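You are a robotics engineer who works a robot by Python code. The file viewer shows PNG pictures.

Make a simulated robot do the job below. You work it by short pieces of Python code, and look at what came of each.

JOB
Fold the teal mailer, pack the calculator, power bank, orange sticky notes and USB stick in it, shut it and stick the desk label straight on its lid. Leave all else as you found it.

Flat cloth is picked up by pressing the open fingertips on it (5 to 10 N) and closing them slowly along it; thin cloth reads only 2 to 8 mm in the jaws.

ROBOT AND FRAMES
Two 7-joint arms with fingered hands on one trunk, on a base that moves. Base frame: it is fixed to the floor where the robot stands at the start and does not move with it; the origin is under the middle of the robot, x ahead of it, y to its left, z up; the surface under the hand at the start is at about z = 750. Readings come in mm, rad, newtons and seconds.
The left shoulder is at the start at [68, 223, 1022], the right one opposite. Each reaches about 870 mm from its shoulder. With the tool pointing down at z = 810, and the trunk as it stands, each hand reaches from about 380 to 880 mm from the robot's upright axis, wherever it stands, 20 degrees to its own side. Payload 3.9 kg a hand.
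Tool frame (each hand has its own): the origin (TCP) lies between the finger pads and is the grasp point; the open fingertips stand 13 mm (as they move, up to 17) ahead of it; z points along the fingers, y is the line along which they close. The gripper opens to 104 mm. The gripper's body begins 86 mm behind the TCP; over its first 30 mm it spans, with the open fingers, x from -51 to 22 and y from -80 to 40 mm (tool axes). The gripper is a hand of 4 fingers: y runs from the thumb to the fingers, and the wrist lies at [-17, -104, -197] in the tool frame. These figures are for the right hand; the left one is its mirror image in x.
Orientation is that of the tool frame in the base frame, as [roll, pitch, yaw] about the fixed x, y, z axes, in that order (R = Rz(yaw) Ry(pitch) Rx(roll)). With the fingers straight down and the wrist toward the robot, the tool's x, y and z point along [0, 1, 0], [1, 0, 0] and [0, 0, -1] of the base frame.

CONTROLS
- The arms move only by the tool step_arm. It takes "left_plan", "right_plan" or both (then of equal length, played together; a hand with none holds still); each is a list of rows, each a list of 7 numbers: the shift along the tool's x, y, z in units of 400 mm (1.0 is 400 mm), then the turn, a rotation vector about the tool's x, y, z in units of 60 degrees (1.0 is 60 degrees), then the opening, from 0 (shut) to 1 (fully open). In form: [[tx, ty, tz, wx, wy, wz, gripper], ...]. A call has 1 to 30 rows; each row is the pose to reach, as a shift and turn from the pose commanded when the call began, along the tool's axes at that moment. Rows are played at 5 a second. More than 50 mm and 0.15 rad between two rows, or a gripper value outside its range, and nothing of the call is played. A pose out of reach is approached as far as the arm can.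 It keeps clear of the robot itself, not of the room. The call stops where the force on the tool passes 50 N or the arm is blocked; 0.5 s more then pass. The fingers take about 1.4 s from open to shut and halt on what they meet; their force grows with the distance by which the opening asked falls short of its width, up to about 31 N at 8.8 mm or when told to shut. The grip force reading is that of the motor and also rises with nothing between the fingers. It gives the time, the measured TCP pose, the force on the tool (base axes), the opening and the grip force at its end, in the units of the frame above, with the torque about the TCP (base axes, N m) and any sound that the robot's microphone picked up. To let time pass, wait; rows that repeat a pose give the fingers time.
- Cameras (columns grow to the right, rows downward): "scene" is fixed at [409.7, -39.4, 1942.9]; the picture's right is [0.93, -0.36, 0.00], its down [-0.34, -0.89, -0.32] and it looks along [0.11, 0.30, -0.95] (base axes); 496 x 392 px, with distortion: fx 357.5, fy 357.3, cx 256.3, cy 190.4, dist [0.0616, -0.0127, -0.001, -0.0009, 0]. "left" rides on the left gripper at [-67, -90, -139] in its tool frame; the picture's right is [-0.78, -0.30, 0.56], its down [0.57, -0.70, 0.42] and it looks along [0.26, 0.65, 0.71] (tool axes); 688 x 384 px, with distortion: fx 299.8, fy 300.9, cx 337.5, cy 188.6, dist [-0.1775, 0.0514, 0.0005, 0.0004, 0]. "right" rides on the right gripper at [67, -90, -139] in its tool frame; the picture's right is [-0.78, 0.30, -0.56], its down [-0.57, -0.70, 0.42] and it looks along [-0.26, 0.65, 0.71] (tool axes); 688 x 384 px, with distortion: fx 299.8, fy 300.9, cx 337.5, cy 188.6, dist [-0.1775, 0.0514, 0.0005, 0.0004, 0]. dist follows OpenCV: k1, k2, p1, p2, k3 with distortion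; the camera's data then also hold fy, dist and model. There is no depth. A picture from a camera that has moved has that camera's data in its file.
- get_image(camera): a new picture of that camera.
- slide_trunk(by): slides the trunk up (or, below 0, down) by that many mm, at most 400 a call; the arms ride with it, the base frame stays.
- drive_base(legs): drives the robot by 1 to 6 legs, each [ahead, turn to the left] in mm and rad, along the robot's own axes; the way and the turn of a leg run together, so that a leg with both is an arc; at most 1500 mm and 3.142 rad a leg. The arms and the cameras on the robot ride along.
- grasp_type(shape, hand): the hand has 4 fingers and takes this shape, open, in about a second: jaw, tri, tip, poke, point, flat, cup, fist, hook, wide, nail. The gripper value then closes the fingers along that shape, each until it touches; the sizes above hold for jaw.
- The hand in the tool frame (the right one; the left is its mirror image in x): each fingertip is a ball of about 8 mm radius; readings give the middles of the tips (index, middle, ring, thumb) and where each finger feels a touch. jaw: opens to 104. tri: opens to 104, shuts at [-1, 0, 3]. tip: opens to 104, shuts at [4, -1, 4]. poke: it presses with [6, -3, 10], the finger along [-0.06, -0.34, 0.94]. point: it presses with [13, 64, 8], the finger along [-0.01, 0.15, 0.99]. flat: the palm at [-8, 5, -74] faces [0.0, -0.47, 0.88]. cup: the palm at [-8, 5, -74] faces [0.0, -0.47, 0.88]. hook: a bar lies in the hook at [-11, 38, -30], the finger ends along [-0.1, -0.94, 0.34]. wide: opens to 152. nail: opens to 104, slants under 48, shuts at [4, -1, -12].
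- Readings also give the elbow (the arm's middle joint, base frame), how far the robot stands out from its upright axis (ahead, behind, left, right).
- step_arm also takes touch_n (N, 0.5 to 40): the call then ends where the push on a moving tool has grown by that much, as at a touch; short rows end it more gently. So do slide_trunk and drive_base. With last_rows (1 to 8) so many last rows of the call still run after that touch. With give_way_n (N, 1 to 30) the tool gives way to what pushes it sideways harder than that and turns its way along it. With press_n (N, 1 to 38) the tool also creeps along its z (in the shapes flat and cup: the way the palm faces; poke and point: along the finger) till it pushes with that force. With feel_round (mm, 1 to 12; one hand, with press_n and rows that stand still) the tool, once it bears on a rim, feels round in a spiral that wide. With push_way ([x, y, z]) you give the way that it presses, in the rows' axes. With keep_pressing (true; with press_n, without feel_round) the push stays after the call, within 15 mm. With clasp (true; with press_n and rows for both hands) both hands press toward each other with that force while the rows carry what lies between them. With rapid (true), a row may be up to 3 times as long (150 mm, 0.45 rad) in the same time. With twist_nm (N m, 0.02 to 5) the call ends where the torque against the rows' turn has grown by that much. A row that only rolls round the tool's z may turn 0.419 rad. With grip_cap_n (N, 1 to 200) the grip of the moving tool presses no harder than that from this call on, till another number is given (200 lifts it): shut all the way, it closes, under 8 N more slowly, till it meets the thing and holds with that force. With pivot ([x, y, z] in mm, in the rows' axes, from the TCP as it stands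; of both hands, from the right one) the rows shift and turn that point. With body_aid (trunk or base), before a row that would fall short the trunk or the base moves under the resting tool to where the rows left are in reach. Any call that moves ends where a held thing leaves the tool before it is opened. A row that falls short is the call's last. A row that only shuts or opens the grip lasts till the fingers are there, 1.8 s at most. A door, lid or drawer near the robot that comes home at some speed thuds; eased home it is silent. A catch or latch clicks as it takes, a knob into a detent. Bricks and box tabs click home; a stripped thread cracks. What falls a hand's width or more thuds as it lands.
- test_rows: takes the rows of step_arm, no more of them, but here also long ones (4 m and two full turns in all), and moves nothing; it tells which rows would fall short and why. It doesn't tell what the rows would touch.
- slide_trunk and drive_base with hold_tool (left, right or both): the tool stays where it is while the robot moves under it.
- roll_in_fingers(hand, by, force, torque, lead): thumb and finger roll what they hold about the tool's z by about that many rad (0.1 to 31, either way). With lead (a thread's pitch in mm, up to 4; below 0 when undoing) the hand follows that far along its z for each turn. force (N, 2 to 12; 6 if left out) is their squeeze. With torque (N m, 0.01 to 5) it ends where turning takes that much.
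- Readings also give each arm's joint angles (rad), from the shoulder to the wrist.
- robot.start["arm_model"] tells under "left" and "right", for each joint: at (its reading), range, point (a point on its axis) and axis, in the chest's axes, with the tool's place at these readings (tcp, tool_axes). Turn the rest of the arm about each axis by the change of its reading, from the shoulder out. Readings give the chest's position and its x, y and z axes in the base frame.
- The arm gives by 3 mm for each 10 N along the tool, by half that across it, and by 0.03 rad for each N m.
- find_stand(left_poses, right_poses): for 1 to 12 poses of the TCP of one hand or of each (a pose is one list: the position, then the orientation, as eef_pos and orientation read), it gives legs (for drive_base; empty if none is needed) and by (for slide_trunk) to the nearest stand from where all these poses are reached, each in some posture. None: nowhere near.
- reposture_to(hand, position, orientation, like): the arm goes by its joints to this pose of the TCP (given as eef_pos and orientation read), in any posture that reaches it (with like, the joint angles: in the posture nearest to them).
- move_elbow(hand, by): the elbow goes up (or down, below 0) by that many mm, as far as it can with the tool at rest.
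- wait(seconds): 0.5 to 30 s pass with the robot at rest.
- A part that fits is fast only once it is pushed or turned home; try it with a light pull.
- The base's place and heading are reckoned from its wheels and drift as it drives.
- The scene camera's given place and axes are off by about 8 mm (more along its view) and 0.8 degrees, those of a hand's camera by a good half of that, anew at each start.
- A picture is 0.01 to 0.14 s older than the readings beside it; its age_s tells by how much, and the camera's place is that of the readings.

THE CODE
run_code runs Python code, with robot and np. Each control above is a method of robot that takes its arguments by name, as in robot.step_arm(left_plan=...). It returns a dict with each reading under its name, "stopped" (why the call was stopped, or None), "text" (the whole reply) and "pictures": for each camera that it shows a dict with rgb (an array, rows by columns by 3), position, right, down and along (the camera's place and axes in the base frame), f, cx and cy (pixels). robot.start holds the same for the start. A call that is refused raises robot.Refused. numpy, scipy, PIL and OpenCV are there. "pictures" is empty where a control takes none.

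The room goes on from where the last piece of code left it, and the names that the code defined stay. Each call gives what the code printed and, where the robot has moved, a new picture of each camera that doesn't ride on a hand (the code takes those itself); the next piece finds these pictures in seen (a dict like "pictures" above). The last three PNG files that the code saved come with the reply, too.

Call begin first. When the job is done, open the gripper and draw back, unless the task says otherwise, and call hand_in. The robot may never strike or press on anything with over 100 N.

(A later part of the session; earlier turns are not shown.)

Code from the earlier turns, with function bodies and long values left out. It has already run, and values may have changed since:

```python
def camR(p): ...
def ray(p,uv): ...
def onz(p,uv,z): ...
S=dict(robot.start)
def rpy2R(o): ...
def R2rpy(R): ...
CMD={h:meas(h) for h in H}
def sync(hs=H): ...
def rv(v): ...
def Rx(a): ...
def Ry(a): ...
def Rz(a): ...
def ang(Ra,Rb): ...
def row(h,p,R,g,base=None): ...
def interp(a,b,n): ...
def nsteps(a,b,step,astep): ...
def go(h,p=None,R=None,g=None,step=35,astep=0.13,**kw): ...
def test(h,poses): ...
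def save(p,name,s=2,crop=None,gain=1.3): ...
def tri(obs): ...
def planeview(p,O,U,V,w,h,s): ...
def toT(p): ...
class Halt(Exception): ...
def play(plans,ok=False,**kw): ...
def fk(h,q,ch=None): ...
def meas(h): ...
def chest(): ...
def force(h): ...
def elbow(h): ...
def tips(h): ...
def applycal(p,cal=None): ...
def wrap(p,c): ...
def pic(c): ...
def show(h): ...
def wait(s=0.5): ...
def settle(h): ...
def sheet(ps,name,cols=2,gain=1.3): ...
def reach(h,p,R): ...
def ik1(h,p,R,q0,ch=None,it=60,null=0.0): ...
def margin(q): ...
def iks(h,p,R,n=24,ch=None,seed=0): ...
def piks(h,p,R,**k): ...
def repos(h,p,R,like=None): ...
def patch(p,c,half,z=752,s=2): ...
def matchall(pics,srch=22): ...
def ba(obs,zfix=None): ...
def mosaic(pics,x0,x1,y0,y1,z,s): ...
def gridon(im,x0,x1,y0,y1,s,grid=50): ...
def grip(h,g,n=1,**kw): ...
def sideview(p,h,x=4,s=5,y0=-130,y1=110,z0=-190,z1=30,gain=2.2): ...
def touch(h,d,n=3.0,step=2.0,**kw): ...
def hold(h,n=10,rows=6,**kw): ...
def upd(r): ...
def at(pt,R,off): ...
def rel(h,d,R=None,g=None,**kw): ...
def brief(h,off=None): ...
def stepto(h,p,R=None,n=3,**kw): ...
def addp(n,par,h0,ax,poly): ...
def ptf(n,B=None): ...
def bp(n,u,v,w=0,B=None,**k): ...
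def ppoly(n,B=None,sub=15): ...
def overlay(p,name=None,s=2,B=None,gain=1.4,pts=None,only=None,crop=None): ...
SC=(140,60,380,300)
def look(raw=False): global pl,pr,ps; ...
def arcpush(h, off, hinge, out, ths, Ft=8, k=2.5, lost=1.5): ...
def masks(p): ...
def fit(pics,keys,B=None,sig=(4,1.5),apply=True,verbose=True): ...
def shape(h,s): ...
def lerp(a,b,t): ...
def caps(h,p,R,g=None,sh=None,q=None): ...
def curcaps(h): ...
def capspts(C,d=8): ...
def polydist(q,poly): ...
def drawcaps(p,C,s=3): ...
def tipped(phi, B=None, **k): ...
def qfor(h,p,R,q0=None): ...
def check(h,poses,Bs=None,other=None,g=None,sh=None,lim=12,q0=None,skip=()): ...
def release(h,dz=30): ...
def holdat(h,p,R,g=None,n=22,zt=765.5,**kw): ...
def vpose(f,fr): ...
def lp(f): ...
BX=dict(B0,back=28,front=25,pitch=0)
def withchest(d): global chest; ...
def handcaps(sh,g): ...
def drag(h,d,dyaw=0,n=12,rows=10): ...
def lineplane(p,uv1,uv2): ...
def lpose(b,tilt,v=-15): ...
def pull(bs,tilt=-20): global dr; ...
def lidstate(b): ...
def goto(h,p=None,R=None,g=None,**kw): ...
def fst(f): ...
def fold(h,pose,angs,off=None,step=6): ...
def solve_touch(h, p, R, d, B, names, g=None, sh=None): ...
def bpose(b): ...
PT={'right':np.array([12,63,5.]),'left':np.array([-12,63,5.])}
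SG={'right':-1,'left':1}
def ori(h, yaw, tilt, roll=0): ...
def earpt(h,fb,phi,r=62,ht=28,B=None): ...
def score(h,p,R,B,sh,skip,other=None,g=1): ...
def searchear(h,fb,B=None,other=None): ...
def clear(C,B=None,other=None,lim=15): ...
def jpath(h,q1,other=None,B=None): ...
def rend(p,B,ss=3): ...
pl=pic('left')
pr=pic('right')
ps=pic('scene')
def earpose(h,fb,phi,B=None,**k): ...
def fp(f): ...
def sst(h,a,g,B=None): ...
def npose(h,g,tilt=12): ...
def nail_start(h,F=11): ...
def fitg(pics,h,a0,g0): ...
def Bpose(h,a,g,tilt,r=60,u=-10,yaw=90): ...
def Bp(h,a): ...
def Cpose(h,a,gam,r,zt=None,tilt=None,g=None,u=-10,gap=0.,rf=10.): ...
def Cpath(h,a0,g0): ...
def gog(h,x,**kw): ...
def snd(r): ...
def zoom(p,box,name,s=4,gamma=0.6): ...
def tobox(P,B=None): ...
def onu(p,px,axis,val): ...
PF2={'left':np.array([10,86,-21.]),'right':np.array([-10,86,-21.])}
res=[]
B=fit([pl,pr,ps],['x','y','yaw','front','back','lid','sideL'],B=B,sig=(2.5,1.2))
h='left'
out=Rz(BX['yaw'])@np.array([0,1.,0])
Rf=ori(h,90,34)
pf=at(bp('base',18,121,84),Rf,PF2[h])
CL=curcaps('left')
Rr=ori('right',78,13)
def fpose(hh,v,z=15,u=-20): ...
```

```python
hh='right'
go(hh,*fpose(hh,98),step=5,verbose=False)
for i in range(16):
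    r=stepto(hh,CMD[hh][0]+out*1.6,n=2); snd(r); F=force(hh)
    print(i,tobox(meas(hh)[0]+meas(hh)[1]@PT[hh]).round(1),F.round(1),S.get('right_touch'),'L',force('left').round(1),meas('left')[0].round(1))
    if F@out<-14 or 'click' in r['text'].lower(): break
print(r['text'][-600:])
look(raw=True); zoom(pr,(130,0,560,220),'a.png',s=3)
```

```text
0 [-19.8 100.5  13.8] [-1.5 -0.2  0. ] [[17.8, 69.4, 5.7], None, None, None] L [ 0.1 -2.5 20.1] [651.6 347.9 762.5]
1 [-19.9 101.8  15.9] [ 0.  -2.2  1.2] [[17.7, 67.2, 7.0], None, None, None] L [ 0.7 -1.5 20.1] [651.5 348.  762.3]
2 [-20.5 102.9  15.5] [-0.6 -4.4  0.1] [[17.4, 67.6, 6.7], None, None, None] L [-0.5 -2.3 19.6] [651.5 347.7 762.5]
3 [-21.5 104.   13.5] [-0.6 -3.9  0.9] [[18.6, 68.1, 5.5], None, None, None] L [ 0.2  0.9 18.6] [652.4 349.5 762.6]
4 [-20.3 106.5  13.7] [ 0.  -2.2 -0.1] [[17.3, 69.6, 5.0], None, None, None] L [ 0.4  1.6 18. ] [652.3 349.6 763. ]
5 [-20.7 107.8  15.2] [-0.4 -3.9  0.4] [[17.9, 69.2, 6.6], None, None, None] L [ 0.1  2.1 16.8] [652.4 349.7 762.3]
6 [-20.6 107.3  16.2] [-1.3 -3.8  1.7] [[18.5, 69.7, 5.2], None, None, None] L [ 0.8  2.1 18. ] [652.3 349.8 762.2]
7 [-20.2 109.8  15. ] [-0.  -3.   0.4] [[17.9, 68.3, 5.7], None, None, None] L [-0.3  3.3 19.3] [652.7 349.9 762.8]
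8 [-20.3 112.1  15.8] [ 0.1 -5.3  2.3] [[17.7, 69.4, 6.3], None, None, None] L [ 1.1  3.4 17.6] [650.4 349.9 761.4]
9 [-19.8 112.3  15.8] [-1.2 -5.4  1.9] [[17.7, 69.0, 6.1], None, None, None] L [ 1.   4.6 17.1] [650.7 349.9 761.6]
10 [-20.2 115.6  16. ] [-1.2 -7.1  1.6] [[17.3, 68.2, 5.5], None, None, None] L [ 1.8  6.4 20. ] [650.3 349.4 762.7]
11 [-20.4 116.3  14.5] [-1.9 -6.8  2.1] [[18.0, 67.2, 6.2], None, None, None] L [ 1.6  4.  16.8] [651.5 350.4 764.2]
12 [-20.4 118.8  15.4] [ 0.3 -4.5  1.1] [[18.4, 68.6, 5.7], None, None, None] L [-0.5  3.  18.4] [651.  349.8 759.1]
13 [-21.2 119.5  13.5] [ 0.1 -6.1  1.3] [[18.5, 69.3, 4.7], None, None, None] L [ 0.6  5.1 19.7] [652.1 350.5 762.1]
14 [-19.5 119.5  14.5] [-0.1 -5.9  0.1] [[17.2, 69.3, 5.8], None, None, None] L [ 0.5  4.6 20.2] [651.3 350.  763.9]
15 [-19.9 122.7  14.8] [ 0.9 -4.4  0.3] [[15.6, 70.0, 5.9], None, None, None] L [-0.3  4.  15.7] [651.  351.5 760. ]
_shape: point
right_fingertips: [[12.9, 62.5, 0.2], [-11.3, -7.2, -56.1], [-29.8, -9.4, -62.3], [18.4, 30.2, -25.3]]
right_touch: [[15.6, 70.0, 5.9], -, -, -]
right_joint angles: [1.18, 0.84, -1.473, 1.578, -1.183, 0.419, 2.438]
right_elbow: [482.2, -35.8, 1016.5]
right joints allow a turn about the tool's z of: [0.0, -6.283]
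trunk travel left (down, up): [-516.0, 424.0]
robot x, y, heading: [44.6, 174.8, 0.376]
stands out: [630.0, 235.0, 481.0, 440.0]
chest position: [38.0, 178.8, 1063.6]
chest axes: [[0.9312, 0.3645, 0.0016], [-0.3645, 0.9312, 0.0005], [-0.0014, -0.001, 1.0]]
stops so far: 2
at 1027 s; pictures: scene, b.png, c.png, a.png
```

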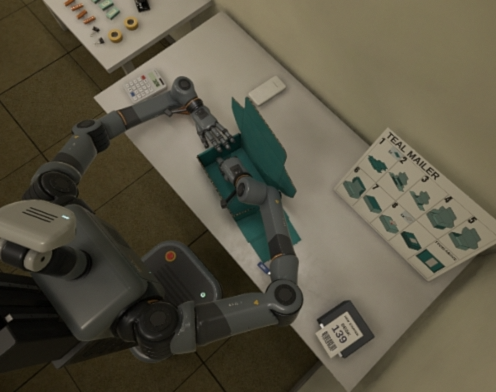

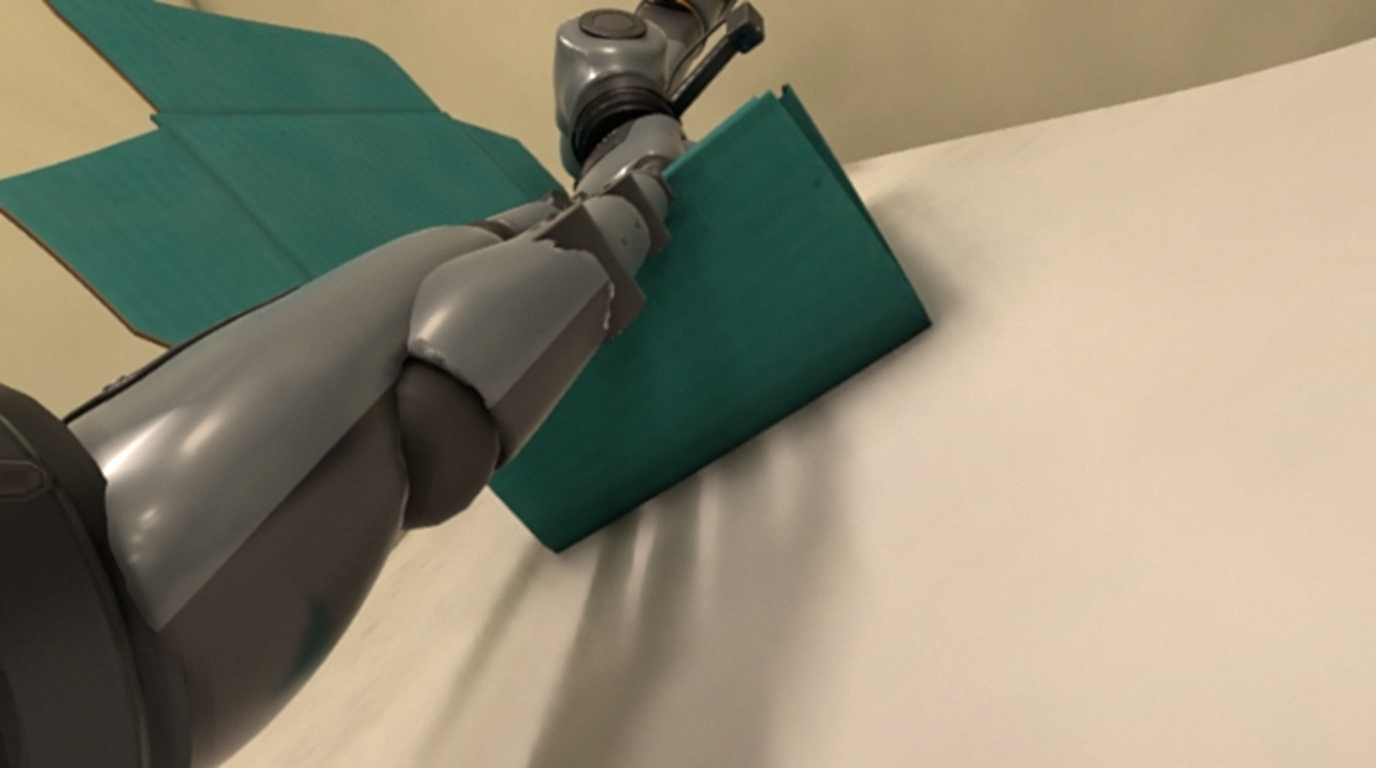

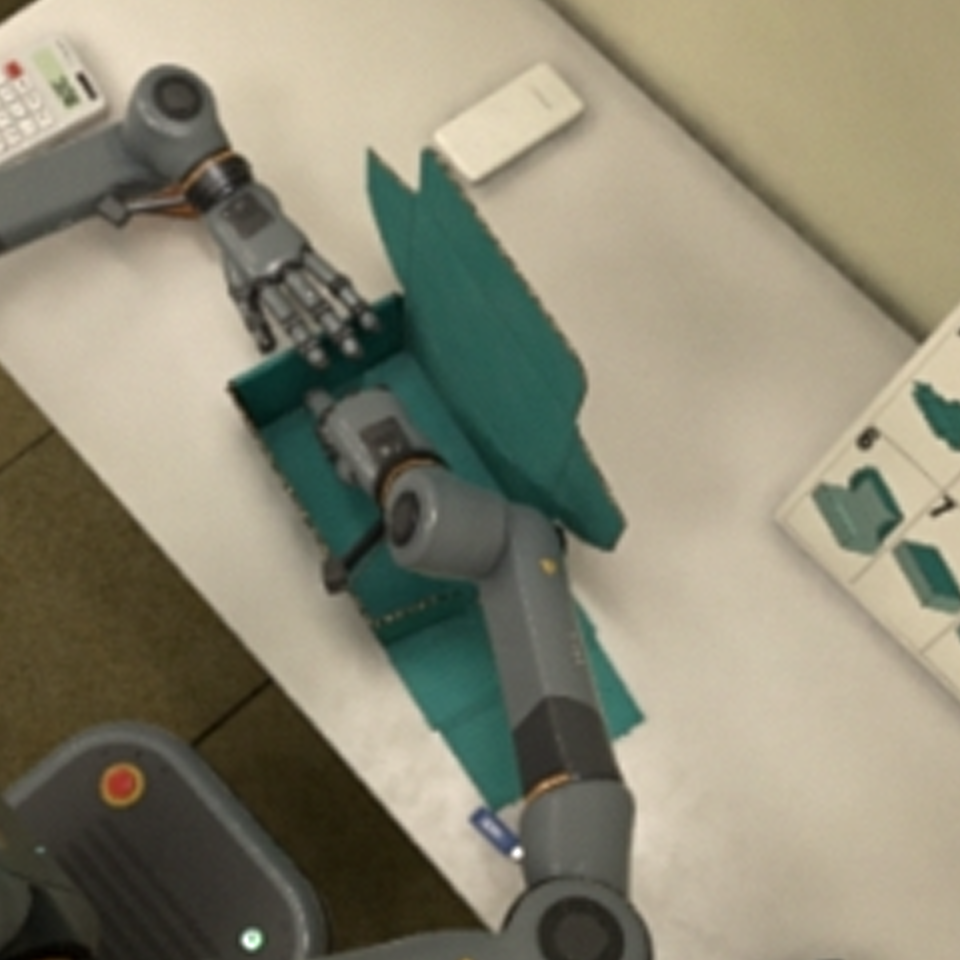

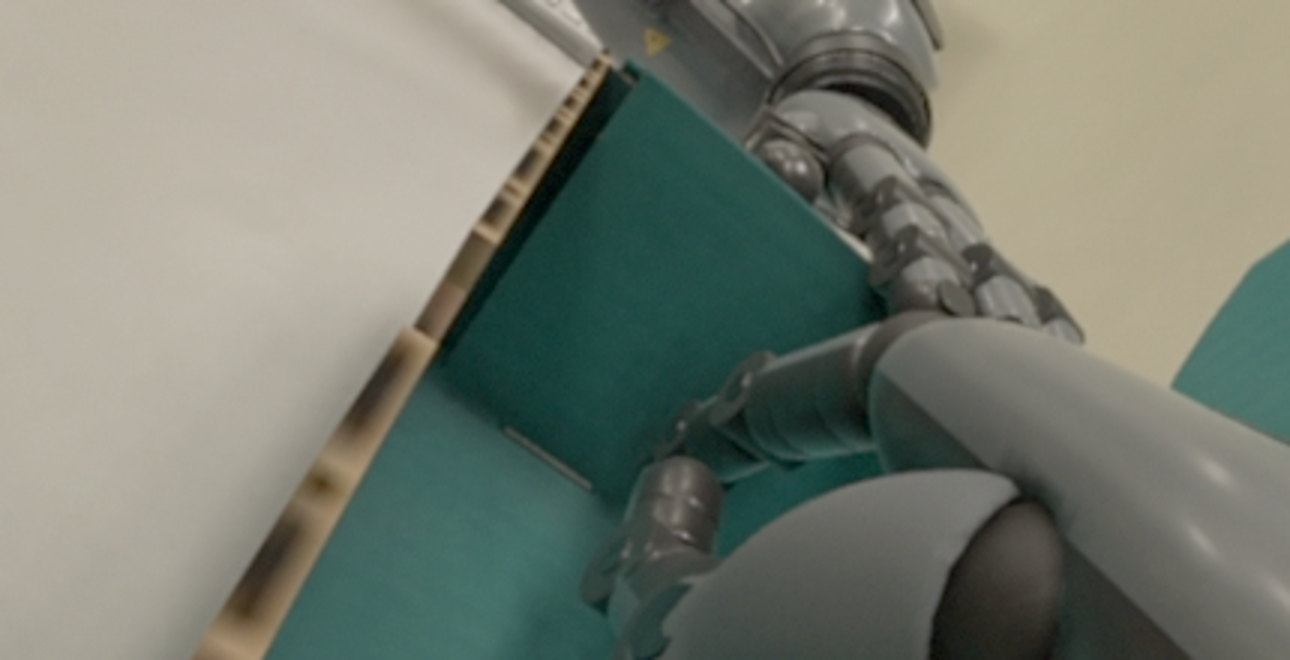

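```python
rel('right',-out*25+np.array([0,0,8.]),step=6,verbose=False); wait(0.5)
release('left',35)
look()
B=dict(BX,x=612,y=178,yaw=-14,sideL=88,stripL=68,innerL=90)
B=fit([pl,pr,ps],['x','y','yaw'],B=B,sig=(8,4,2),apply=False)
B=fit([pl,pr,ps],['x','y','yaw','front','back','lid','sideL'],B=B,sig=(2.5,1.2))
overlay(pr,'a.png'); overlay(pl,'b.png'); overlay(ps,'c.png',s=4,crop=SC)
show('left'); show('right')
```

```text
{'x': np.float64(619.6), 'y': np.float64(185.7), 'yaw': np.float64(-10.2)} sens [13.4  6.8  7.5]
{'x': np.float64(620.9), 'y': np.float64(185.0), 'yaw': np.float64(-10.0), 'front': np.float64(86.0), 'back': np.float64(87.0), 'lid': np.float64(-2.5), 'sideL': np.float64(86.0)} sens [14.5  7.5  8.3 18.2 22.9 17.8  2.6]
left t 1031.2 pos [650.  347.  787.5] err [0. 0. 0.] aerr 0.000 F [0.2 0.7 0. ] w 96.0 gf 0.1 elb [336. 575. 925.]
right t 1031.2 pos [614.  207.3 764.2] err [ 1.8  1.  -2. ] aerr 0.007 F [-0.7 -0.4  0.5] w 95.8 gf 0.0 elb [ 426. -226. 1027.]
at 1031 s; pictures: scene, a.png, b.png, c.png
```

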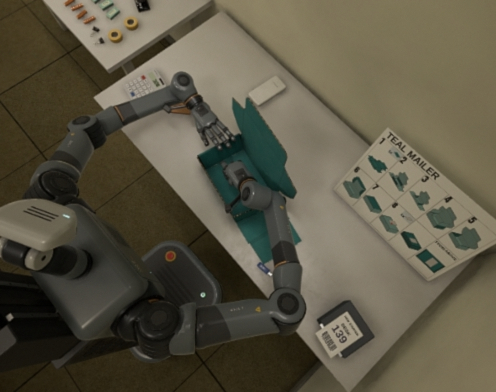

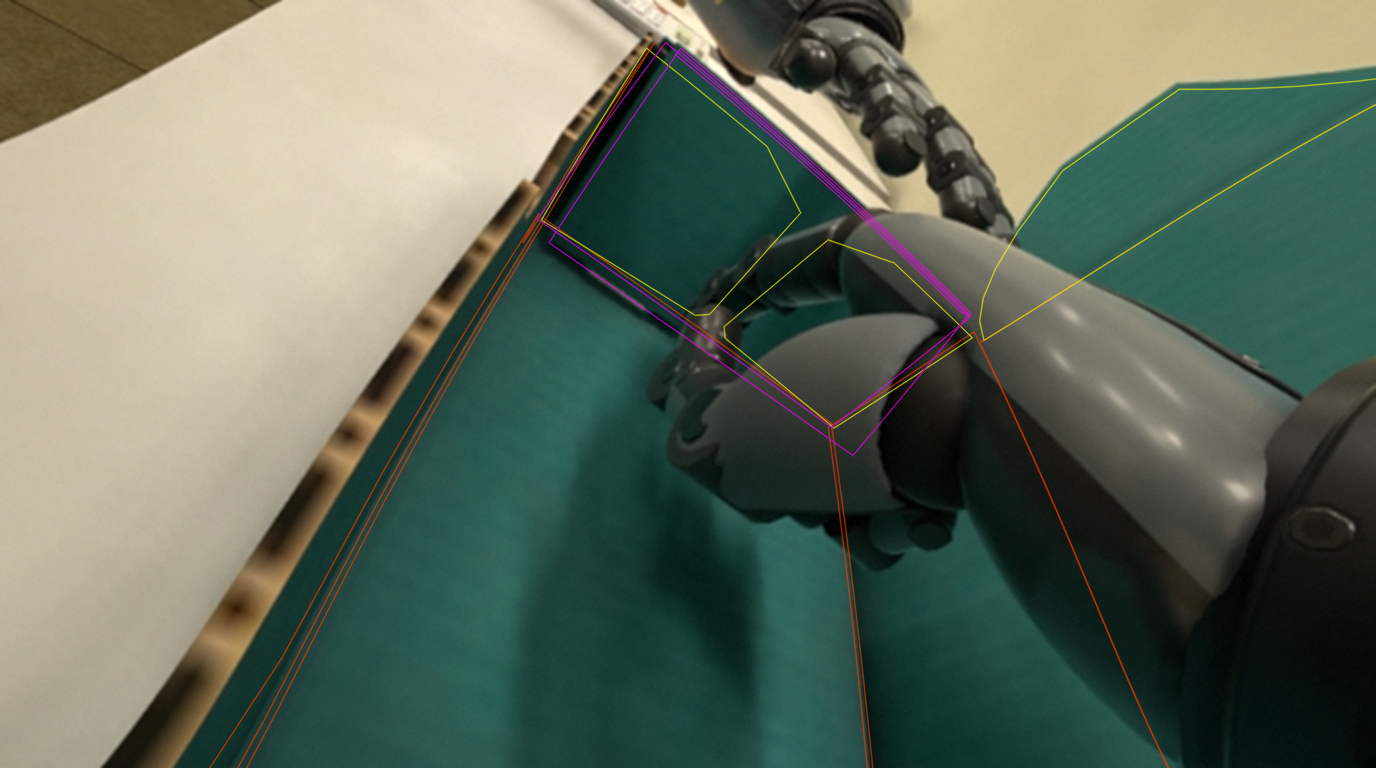

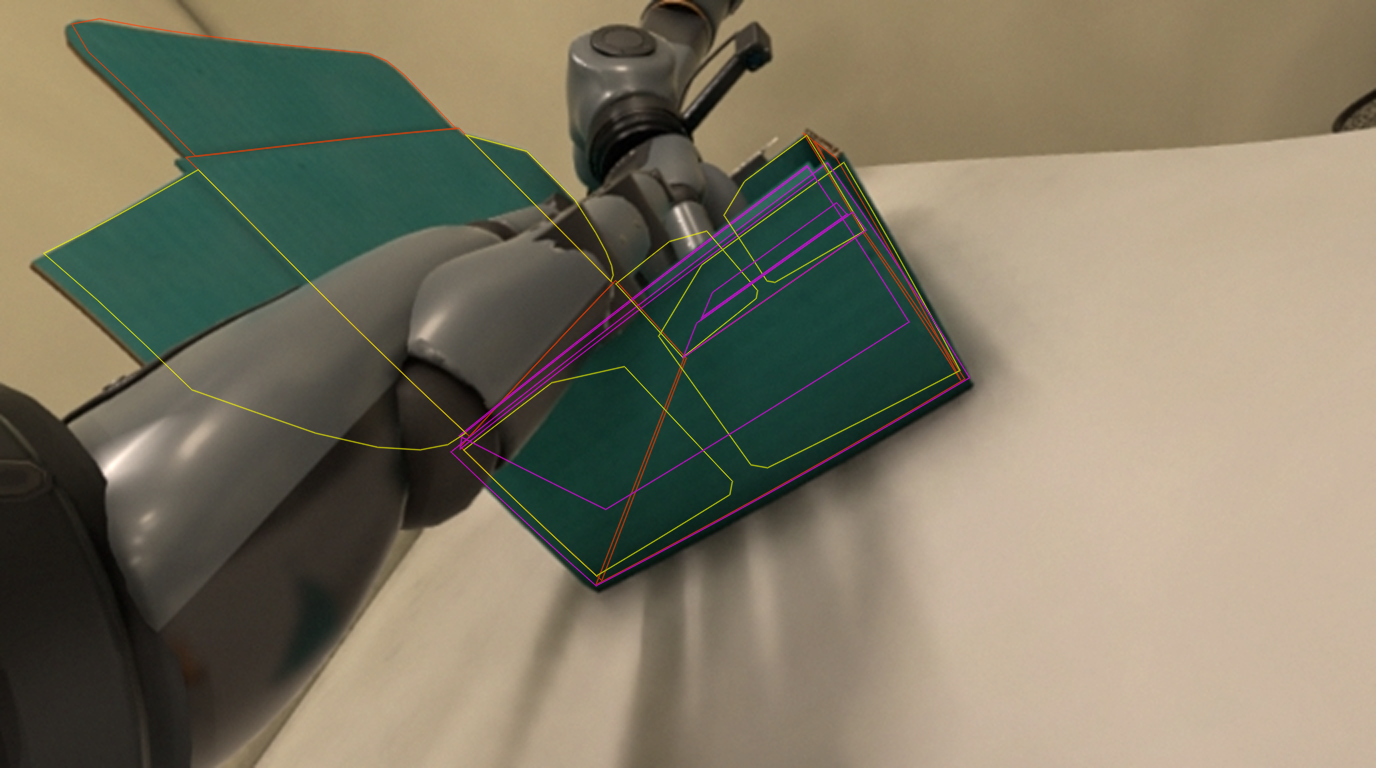

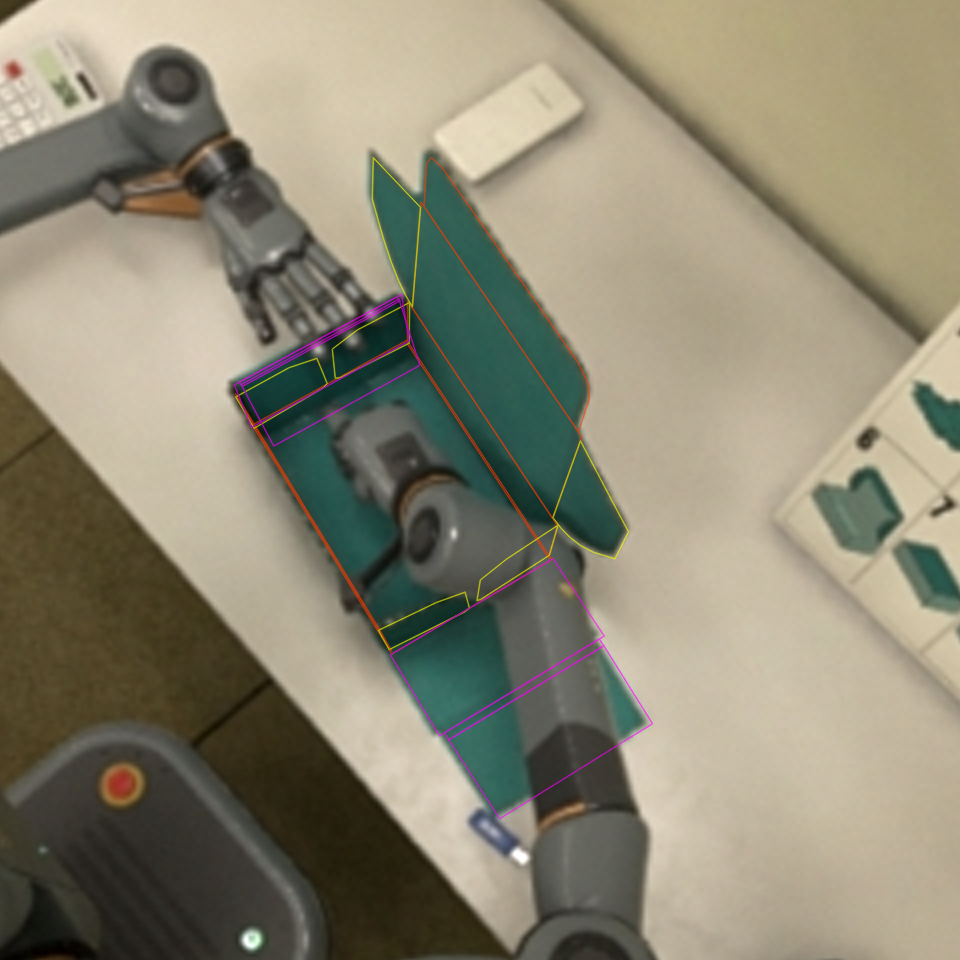

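```python
rel('right',[0,-30,40],step=12,verbose=False); goto('right',[630,120,870],ori('right',86,0))
goto('left',CMD['left'][0]+[0,10,70])
goto('left',bp('base',-10,125,150),ori('left',90,10)); shape('left','jaw'); sync(['left'])
shape('right','jaw'); sync(['right'])
look()
B=fit([pl,pr,ps],['x','y','yaw','front','back','lid','sideL'],sig=(3,1.2))
overlay(pr,'a.png'); overlay(pl,'b.png'); overlay(ps,'c.png',s=4,crop=SC)
```

```text
{'x': np.float64(618.7), 'y': np.float64(189.0), 'yaw': np.float64(-10.0), 'front': np.float64(87.9), 'back': np.float64(85.1), 'lid': np.float64(-0.4), 'sideL': np.float64(88.3)} sens [ 7.7  4.5  6.   7.7 19.7 15.7  3.5]
at 1040 s; pictures: scene, a.png, b.png, c.png
```

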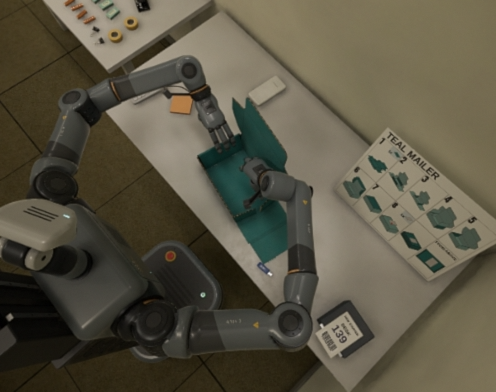

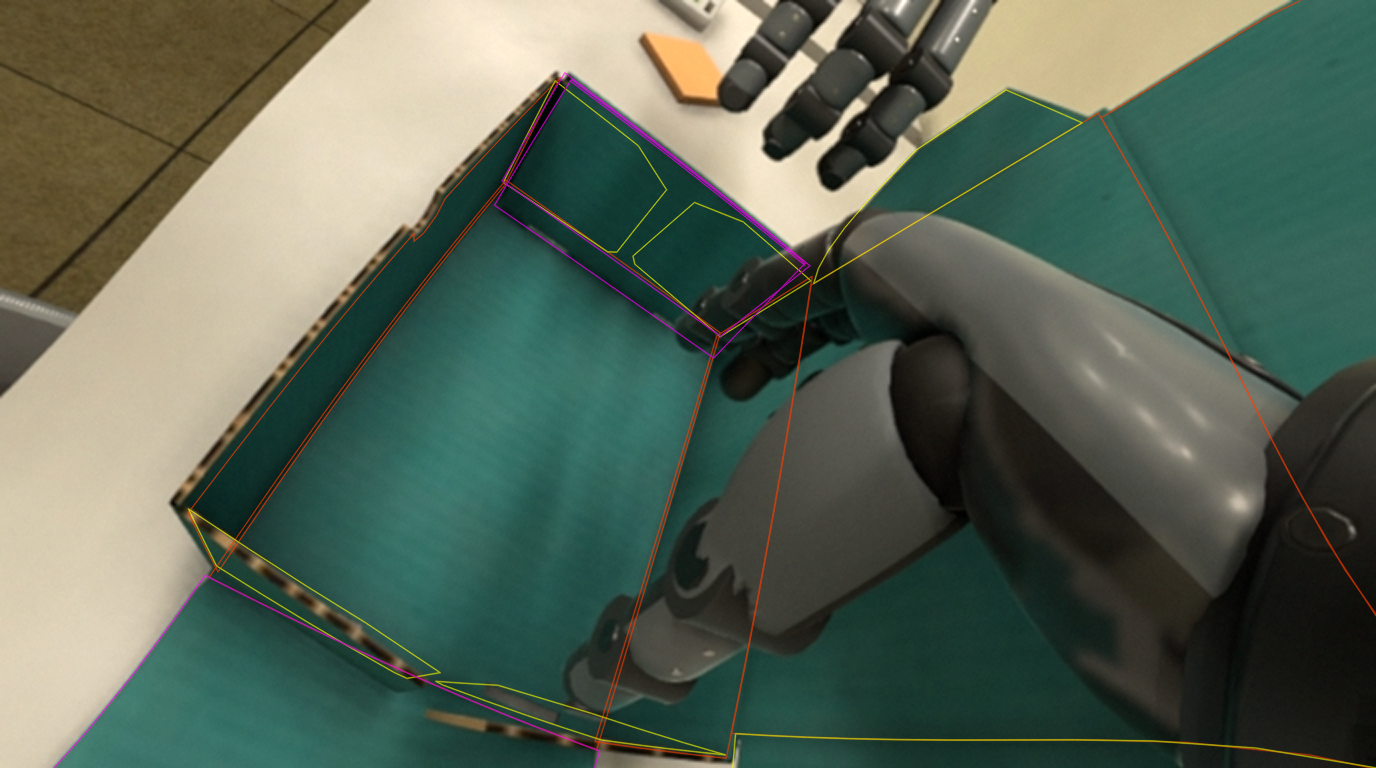

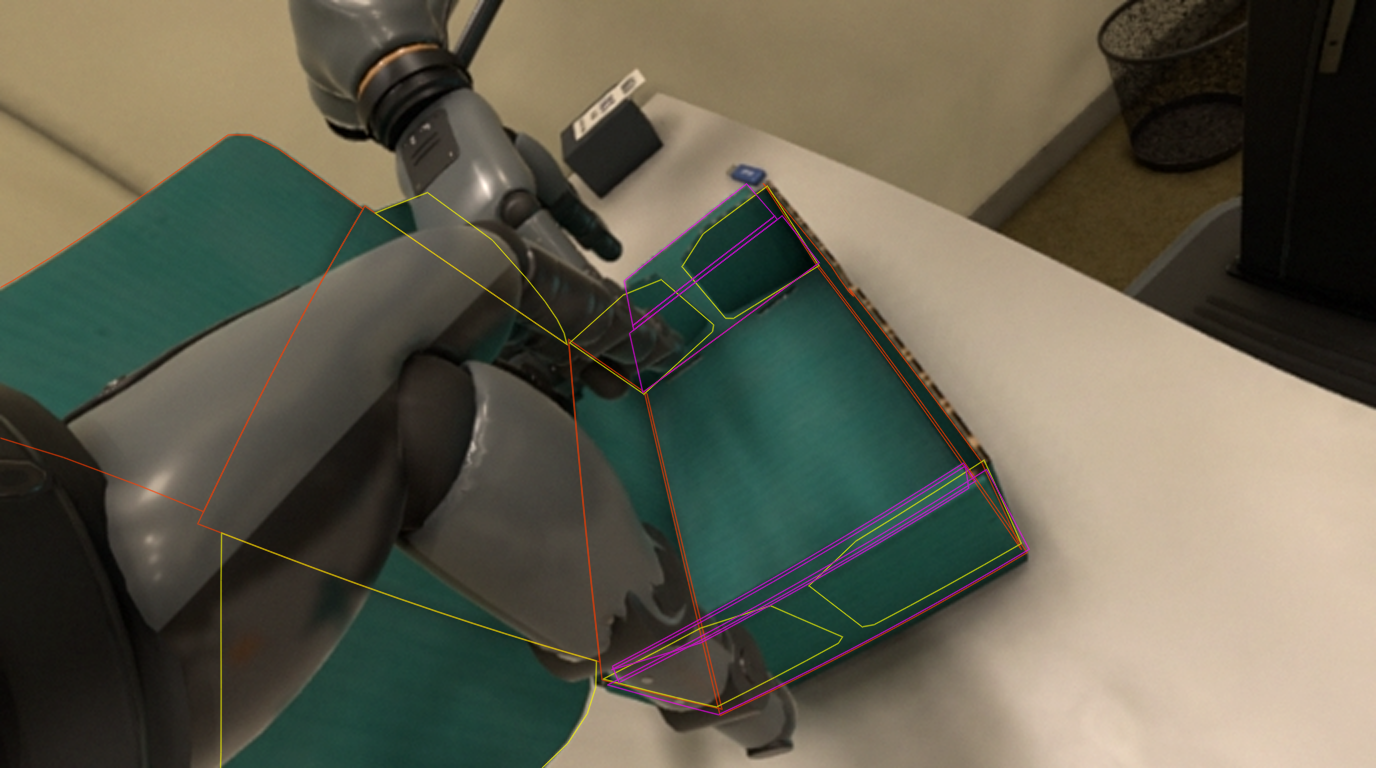

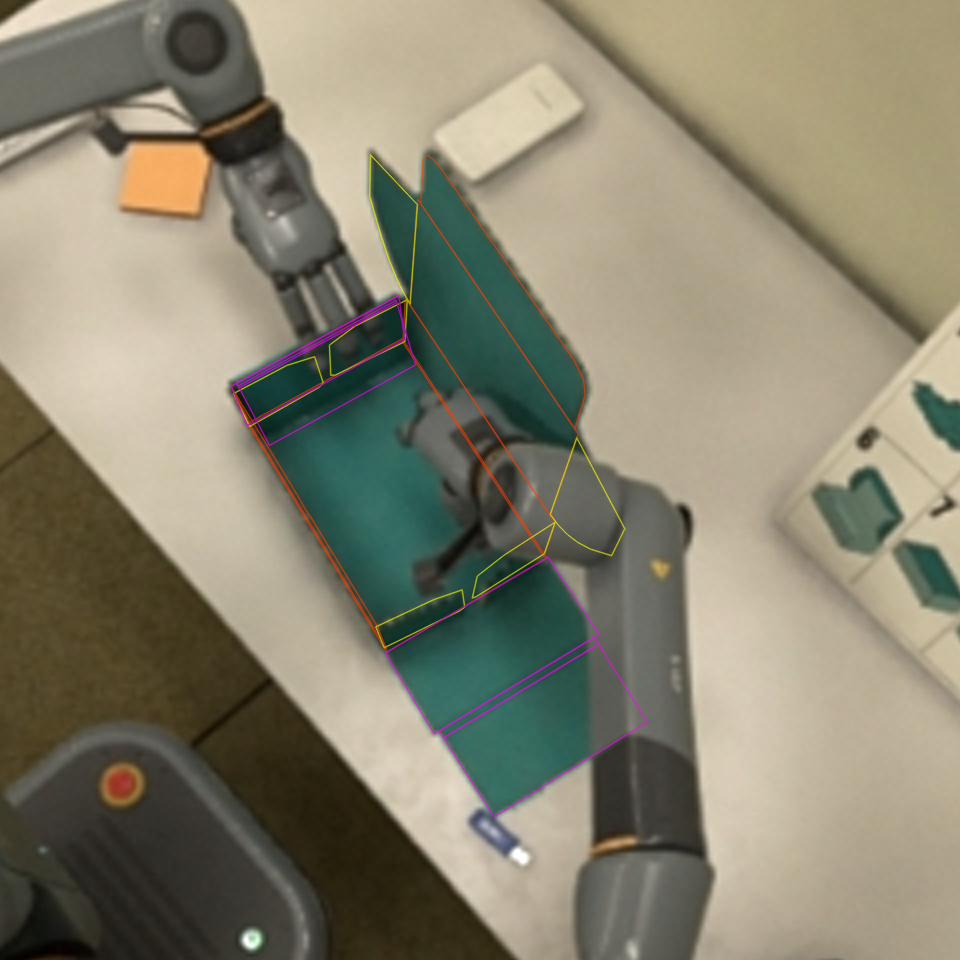

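```python
BX.update(earFR=81,earBR=78)
print(clear(curcaps('right'),BX,None,30)[:5])
goto('right',CMD['right'][0]+[-25,-5,0])
h='left'; out=Rz(BX['yaw'])@np.array([0,1.,0])
R=ori(h,90,2); pp=at(bp('base',-10,115,24),R,np.array([0,0,3.]))
check(h,[(pp+[0,0,80],R),(pp+[0,0,30],R),(pp,R)],BX,curcaps('right'),g=0.62,lim=14)
check(h,[(pp+out*6,R)],dict(BX,sideL=90,stripL=80,innerL=100),curcaps('right'),g=0.1,lim=8)
goto(h,pp+[0,0,90],R,0.62); goto(h,pp,R,step=12); brief(h)
for g,dv in ((0.42,2),(0.28,4),(0.2,5)):
    go(h,pp+out*dv,R,g,verbose=False,grip_cap_n=12); wait(0.5); brief(h); print('   w',S['left_grip_width'],S['left_gripper_force'])
for cap in (12,16,20,25,31):
    r=grip(h,0.0,3,grip_cap_n=cap,verbose=False); snd(r); wait(0.5); snd(S); print(cap,end=' '); brief(h); print('   w',S['left_grip_width'],S['left_gripper_force'])
look(); zoom(pr,(200,20,460,200),'a.png',s=5)
```

```text
[(19, 'ring1', 'lid'), (19, 'ring2', 'lid'), (21, 'palm', 'lid'), (21, 'ring0', 'lid'), (29, 'thumb2', 'earBR')]
0 [629. 304. 859.] ik 0 m 0.65 []
1 [629. 304. 809.] ik 0 m 0.74 []
2 [629. 304. 779.] ik 0 m 0.79 [(5, 'thumb0', 'sideL'), (5, 'thumb0', 'stripL'), (9, 'index2', 'innerL'), (9, 'middle2', 'innerL'), (11, 'ring2', 'innerL'), (11, 'thumb0', 'innerL'), (14, 'thumb0', 'earFL')]
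0 [630. 310. 779.] ik 0 m 0.72 [(-1, 'thumb2', 'sideL'), (1, 'ring2', 'innerL'), (2, 'index2', 'innerL'), (2, 'middle2', 'innerL'), (2, 'thumb2', 'earFL'), (6, 'index2', 'earFL'), (6, 'ring2', 'earBL')]
   [629.6 306.  781.4] F [0.4 0.2 0.6] tips [-9.6, 40.1, 4.4] [-0.5, -41.5, 3.2] touch None
   [628.6 308.  781.5] F [ 0.3  0.8 -0.7] tips [-8.6, 28.9, 3.7] [-0.1, -30.3, 2.1] touch None
   w 43.9 0.0
   [628.7 310.3 780.7] F [ 1.2 -0.   1. ] tips [-9.7, 19.1, 4.5] [0.8, -17.0, 1.7] touch None
   w 26.7 0.0
   [628.6 310.3 780.8] F [-0.8 -0.2  0. ] tips [-7.9, 18.3, 3.8] [0.4, -20.1, 3.2] touch None
   w 21.1 0.0
12    [628.5 310.2 780.7] F [-0.6  0.3  0.8] tips [-8.4, 10.2, 3.2] [-0.1, -11.0, 1.4] touch [[-7.3, 4.5, 3.3], [11.7, 5.4, 2.7], [29.6, 5.0, 0.4], [-0.1, -3.5, 2.2]]
   w 10.0 12.2
16    [628.6 310.2 780.6] F [0.6 0.1 0. ] tips [-8.4, 10.2, 3.2] [-0.1, -11.0, 1.4] touch [[-8.1, 6.2, 3.4], [11.4, 5.3, 3.1], [29.8, 3.0, -0.7], [0.6, -4.6, 2.0]]
   w 9.2 16.0
20    [628.6 310.3 780.6] F [ 1.1 -0.4 -0.1] tips [-8.4, 10.2, 3.2] [0.4, -9.1, 2.3] touch [[-8.0, 6.1, 3.5], [10.6, 4.7, 0.9], [30.3, 3.7, 0.0], [-0.2, -3.5, 2.5]]
   w 8.7 20.0
25    [628.5 310.2 780.6] F [ 0.6 -0.4  0.2] tips [-7.7, 10.1, 2.6] [-0.3, -9.8, 2.7] touch [[-8.1, 6.1, 3.4], [10.7, 5.2, 2.0], [30.6, 3.4, 0.0], [-0.2, -3.9, 2.5]]
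   w 7.5 24.7
31    [628.6 310.3 780.6] F [0.9 0.4 0.8] tips [-8.0, 10.5, 2.5] [0.3, -8.8, 1.8] touch [[-7.8, 5.5, 2.5], [11.2, 4.3, 2.2], [30.0, 3.1, 0.4], [0.5, -4.2, 2.2]]
   w 6.6 30.7
at 1056 s; pictures: scene, b.png, c.png, a.png
```

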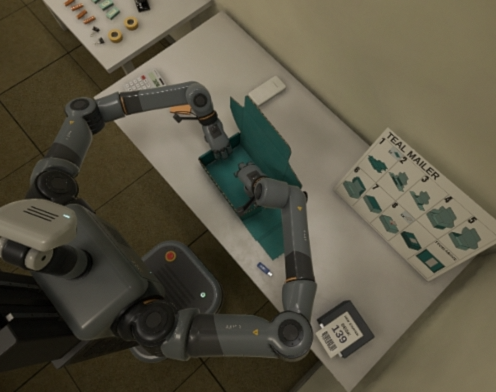

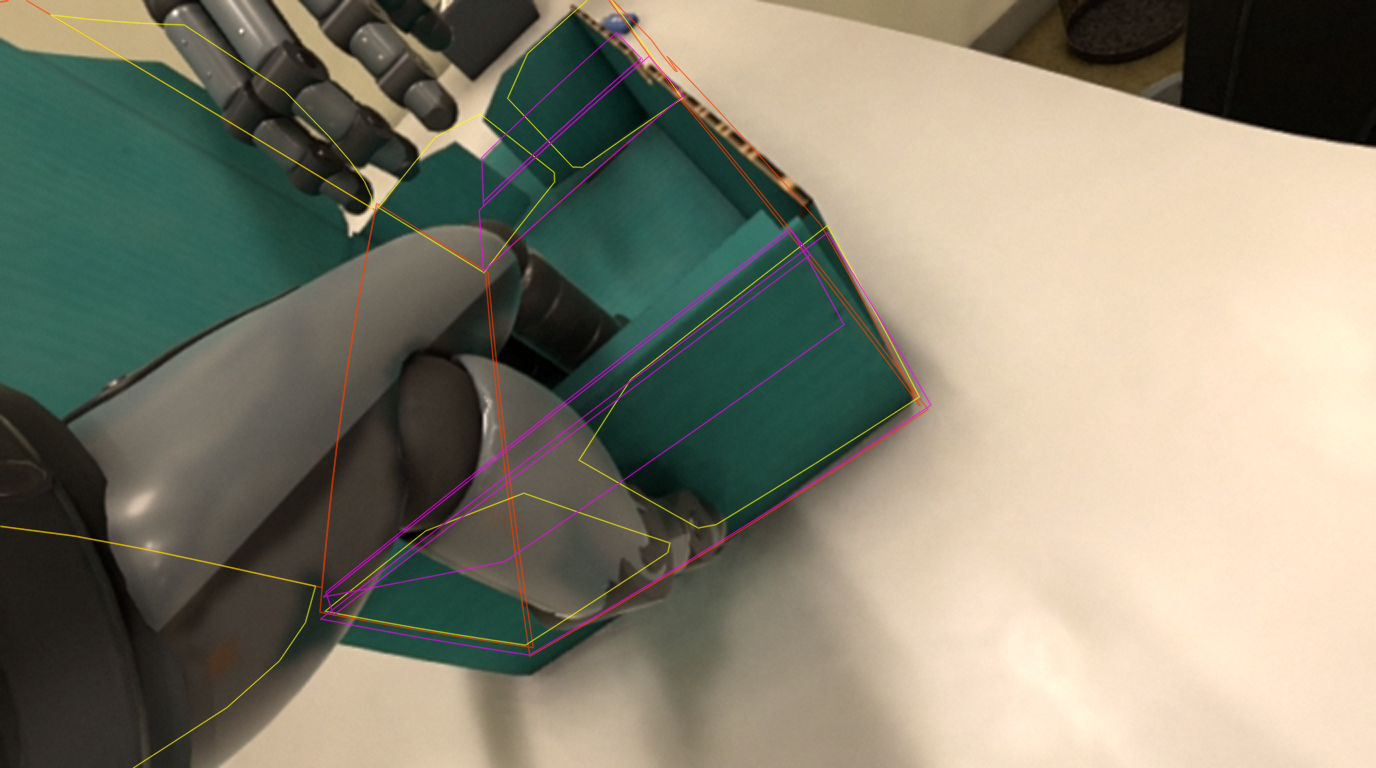

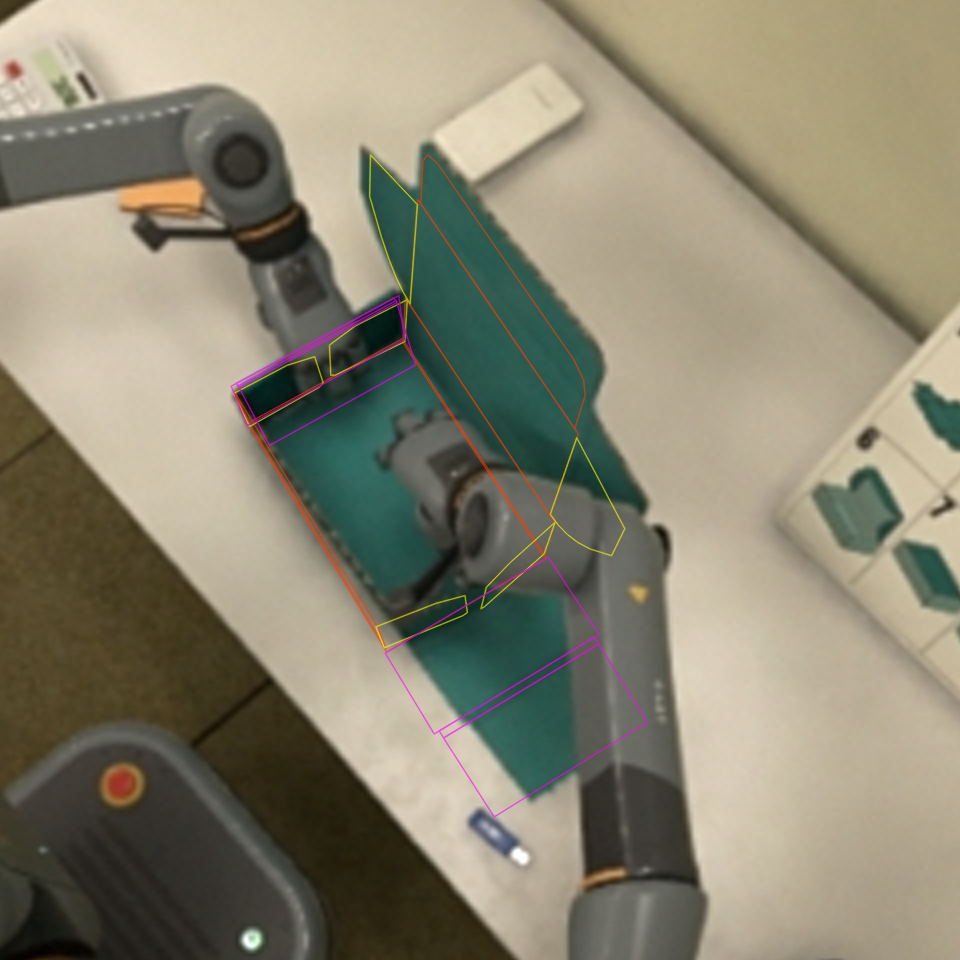

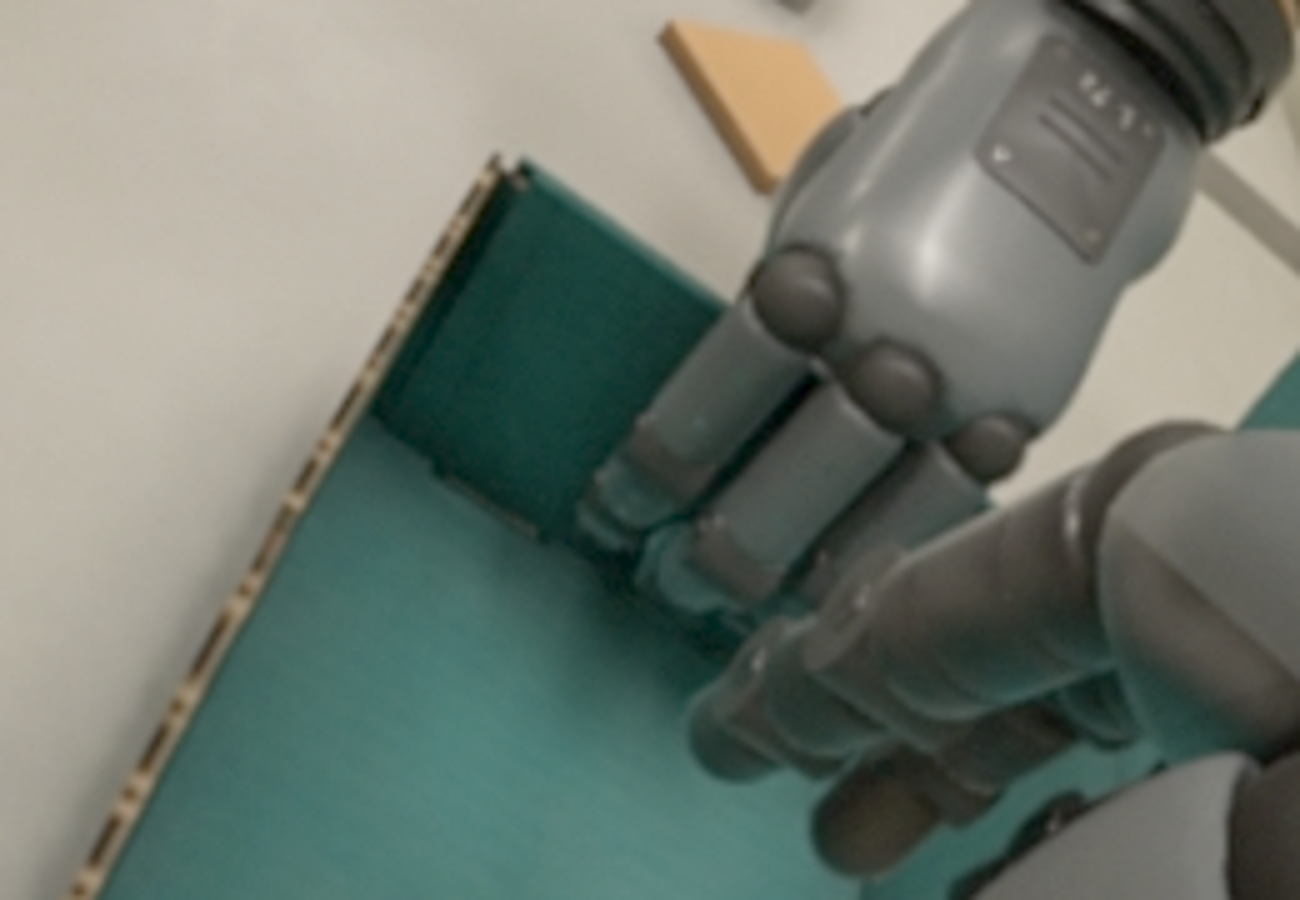

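```python
print([(k,S[k]) for k in list(S.keys())[53:] if 'touch' not in k])
B=fit([pl,pr,ps],['x','y','yaw'],B=dict(BX,x=628,y=189,yaw=-6,sideL=90,stripL=85,innerL=95),sig=(5,2))
print(clear(curcaps('right'),BX,None,30)[:5])
```

```text
[('stopped in row 15 (left hand)', "the force on the tool changed by as much as was asked; the commanded pose now lies on the row's line, as far along as the tool got")]
{'x': np.float64(628.3), 'y': np.float64(188.2), 'yaw': np.float64(-5.7)} sens [5.8 3.4 4.4]
[(28, 'thumb2', 'earFR')]
at 1056 s; pictures: none, as the robot has not moved
```

```python
def movebox(h,x,y,yaw,step=8):
    p,R=CMD[h]; c0=np.array([BX['x'],BX['y'],0]); dR=Rz(yaw-BX['yaw'])
    go(h,np.array([x,y,0])+dR@(p-c0),dR@R,step=step,astep=0.04,verbose=False); wait(0.5); brief(h)
    BX.update(x=x,y=y,yaw=yaw)
movebox(h,640,175,1.0)
r=grip(h,0.3,3,verbose=False); wait(1); brief(h); show(h)
look(); zoom(pr,(200,20,460,200),'a.png',s=5)
```

```text
[627.1 295.9 780.8] F [ 0.2 -1.2  0.5] tips [-8.0, 10.5, 2.5] [-0.2, -8.0, 2.0] touch [[-7.7, 5.7, 2.2], [11.0, 5.2, 1.9], [30.4, 2.3, 0.1], [0.3, -3.6, 1.5]]
   [627.1 295.9 781. ] F [-0.1  0.  -0.1] tips [-9.2, 22.3, 4.4] [-0.5, -24.3, 3.1] touch None
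left t 1060.2 pos [627.1 295.9 781. ] err [-0.3  0.8  1.5] aerr 0.004 F [-0.1  0.  -0.1] w 32.6 gf 0.0 elb [362. 588. 981.]
at 1060 s; pictures: scene, b.png, c.png, a.png
```

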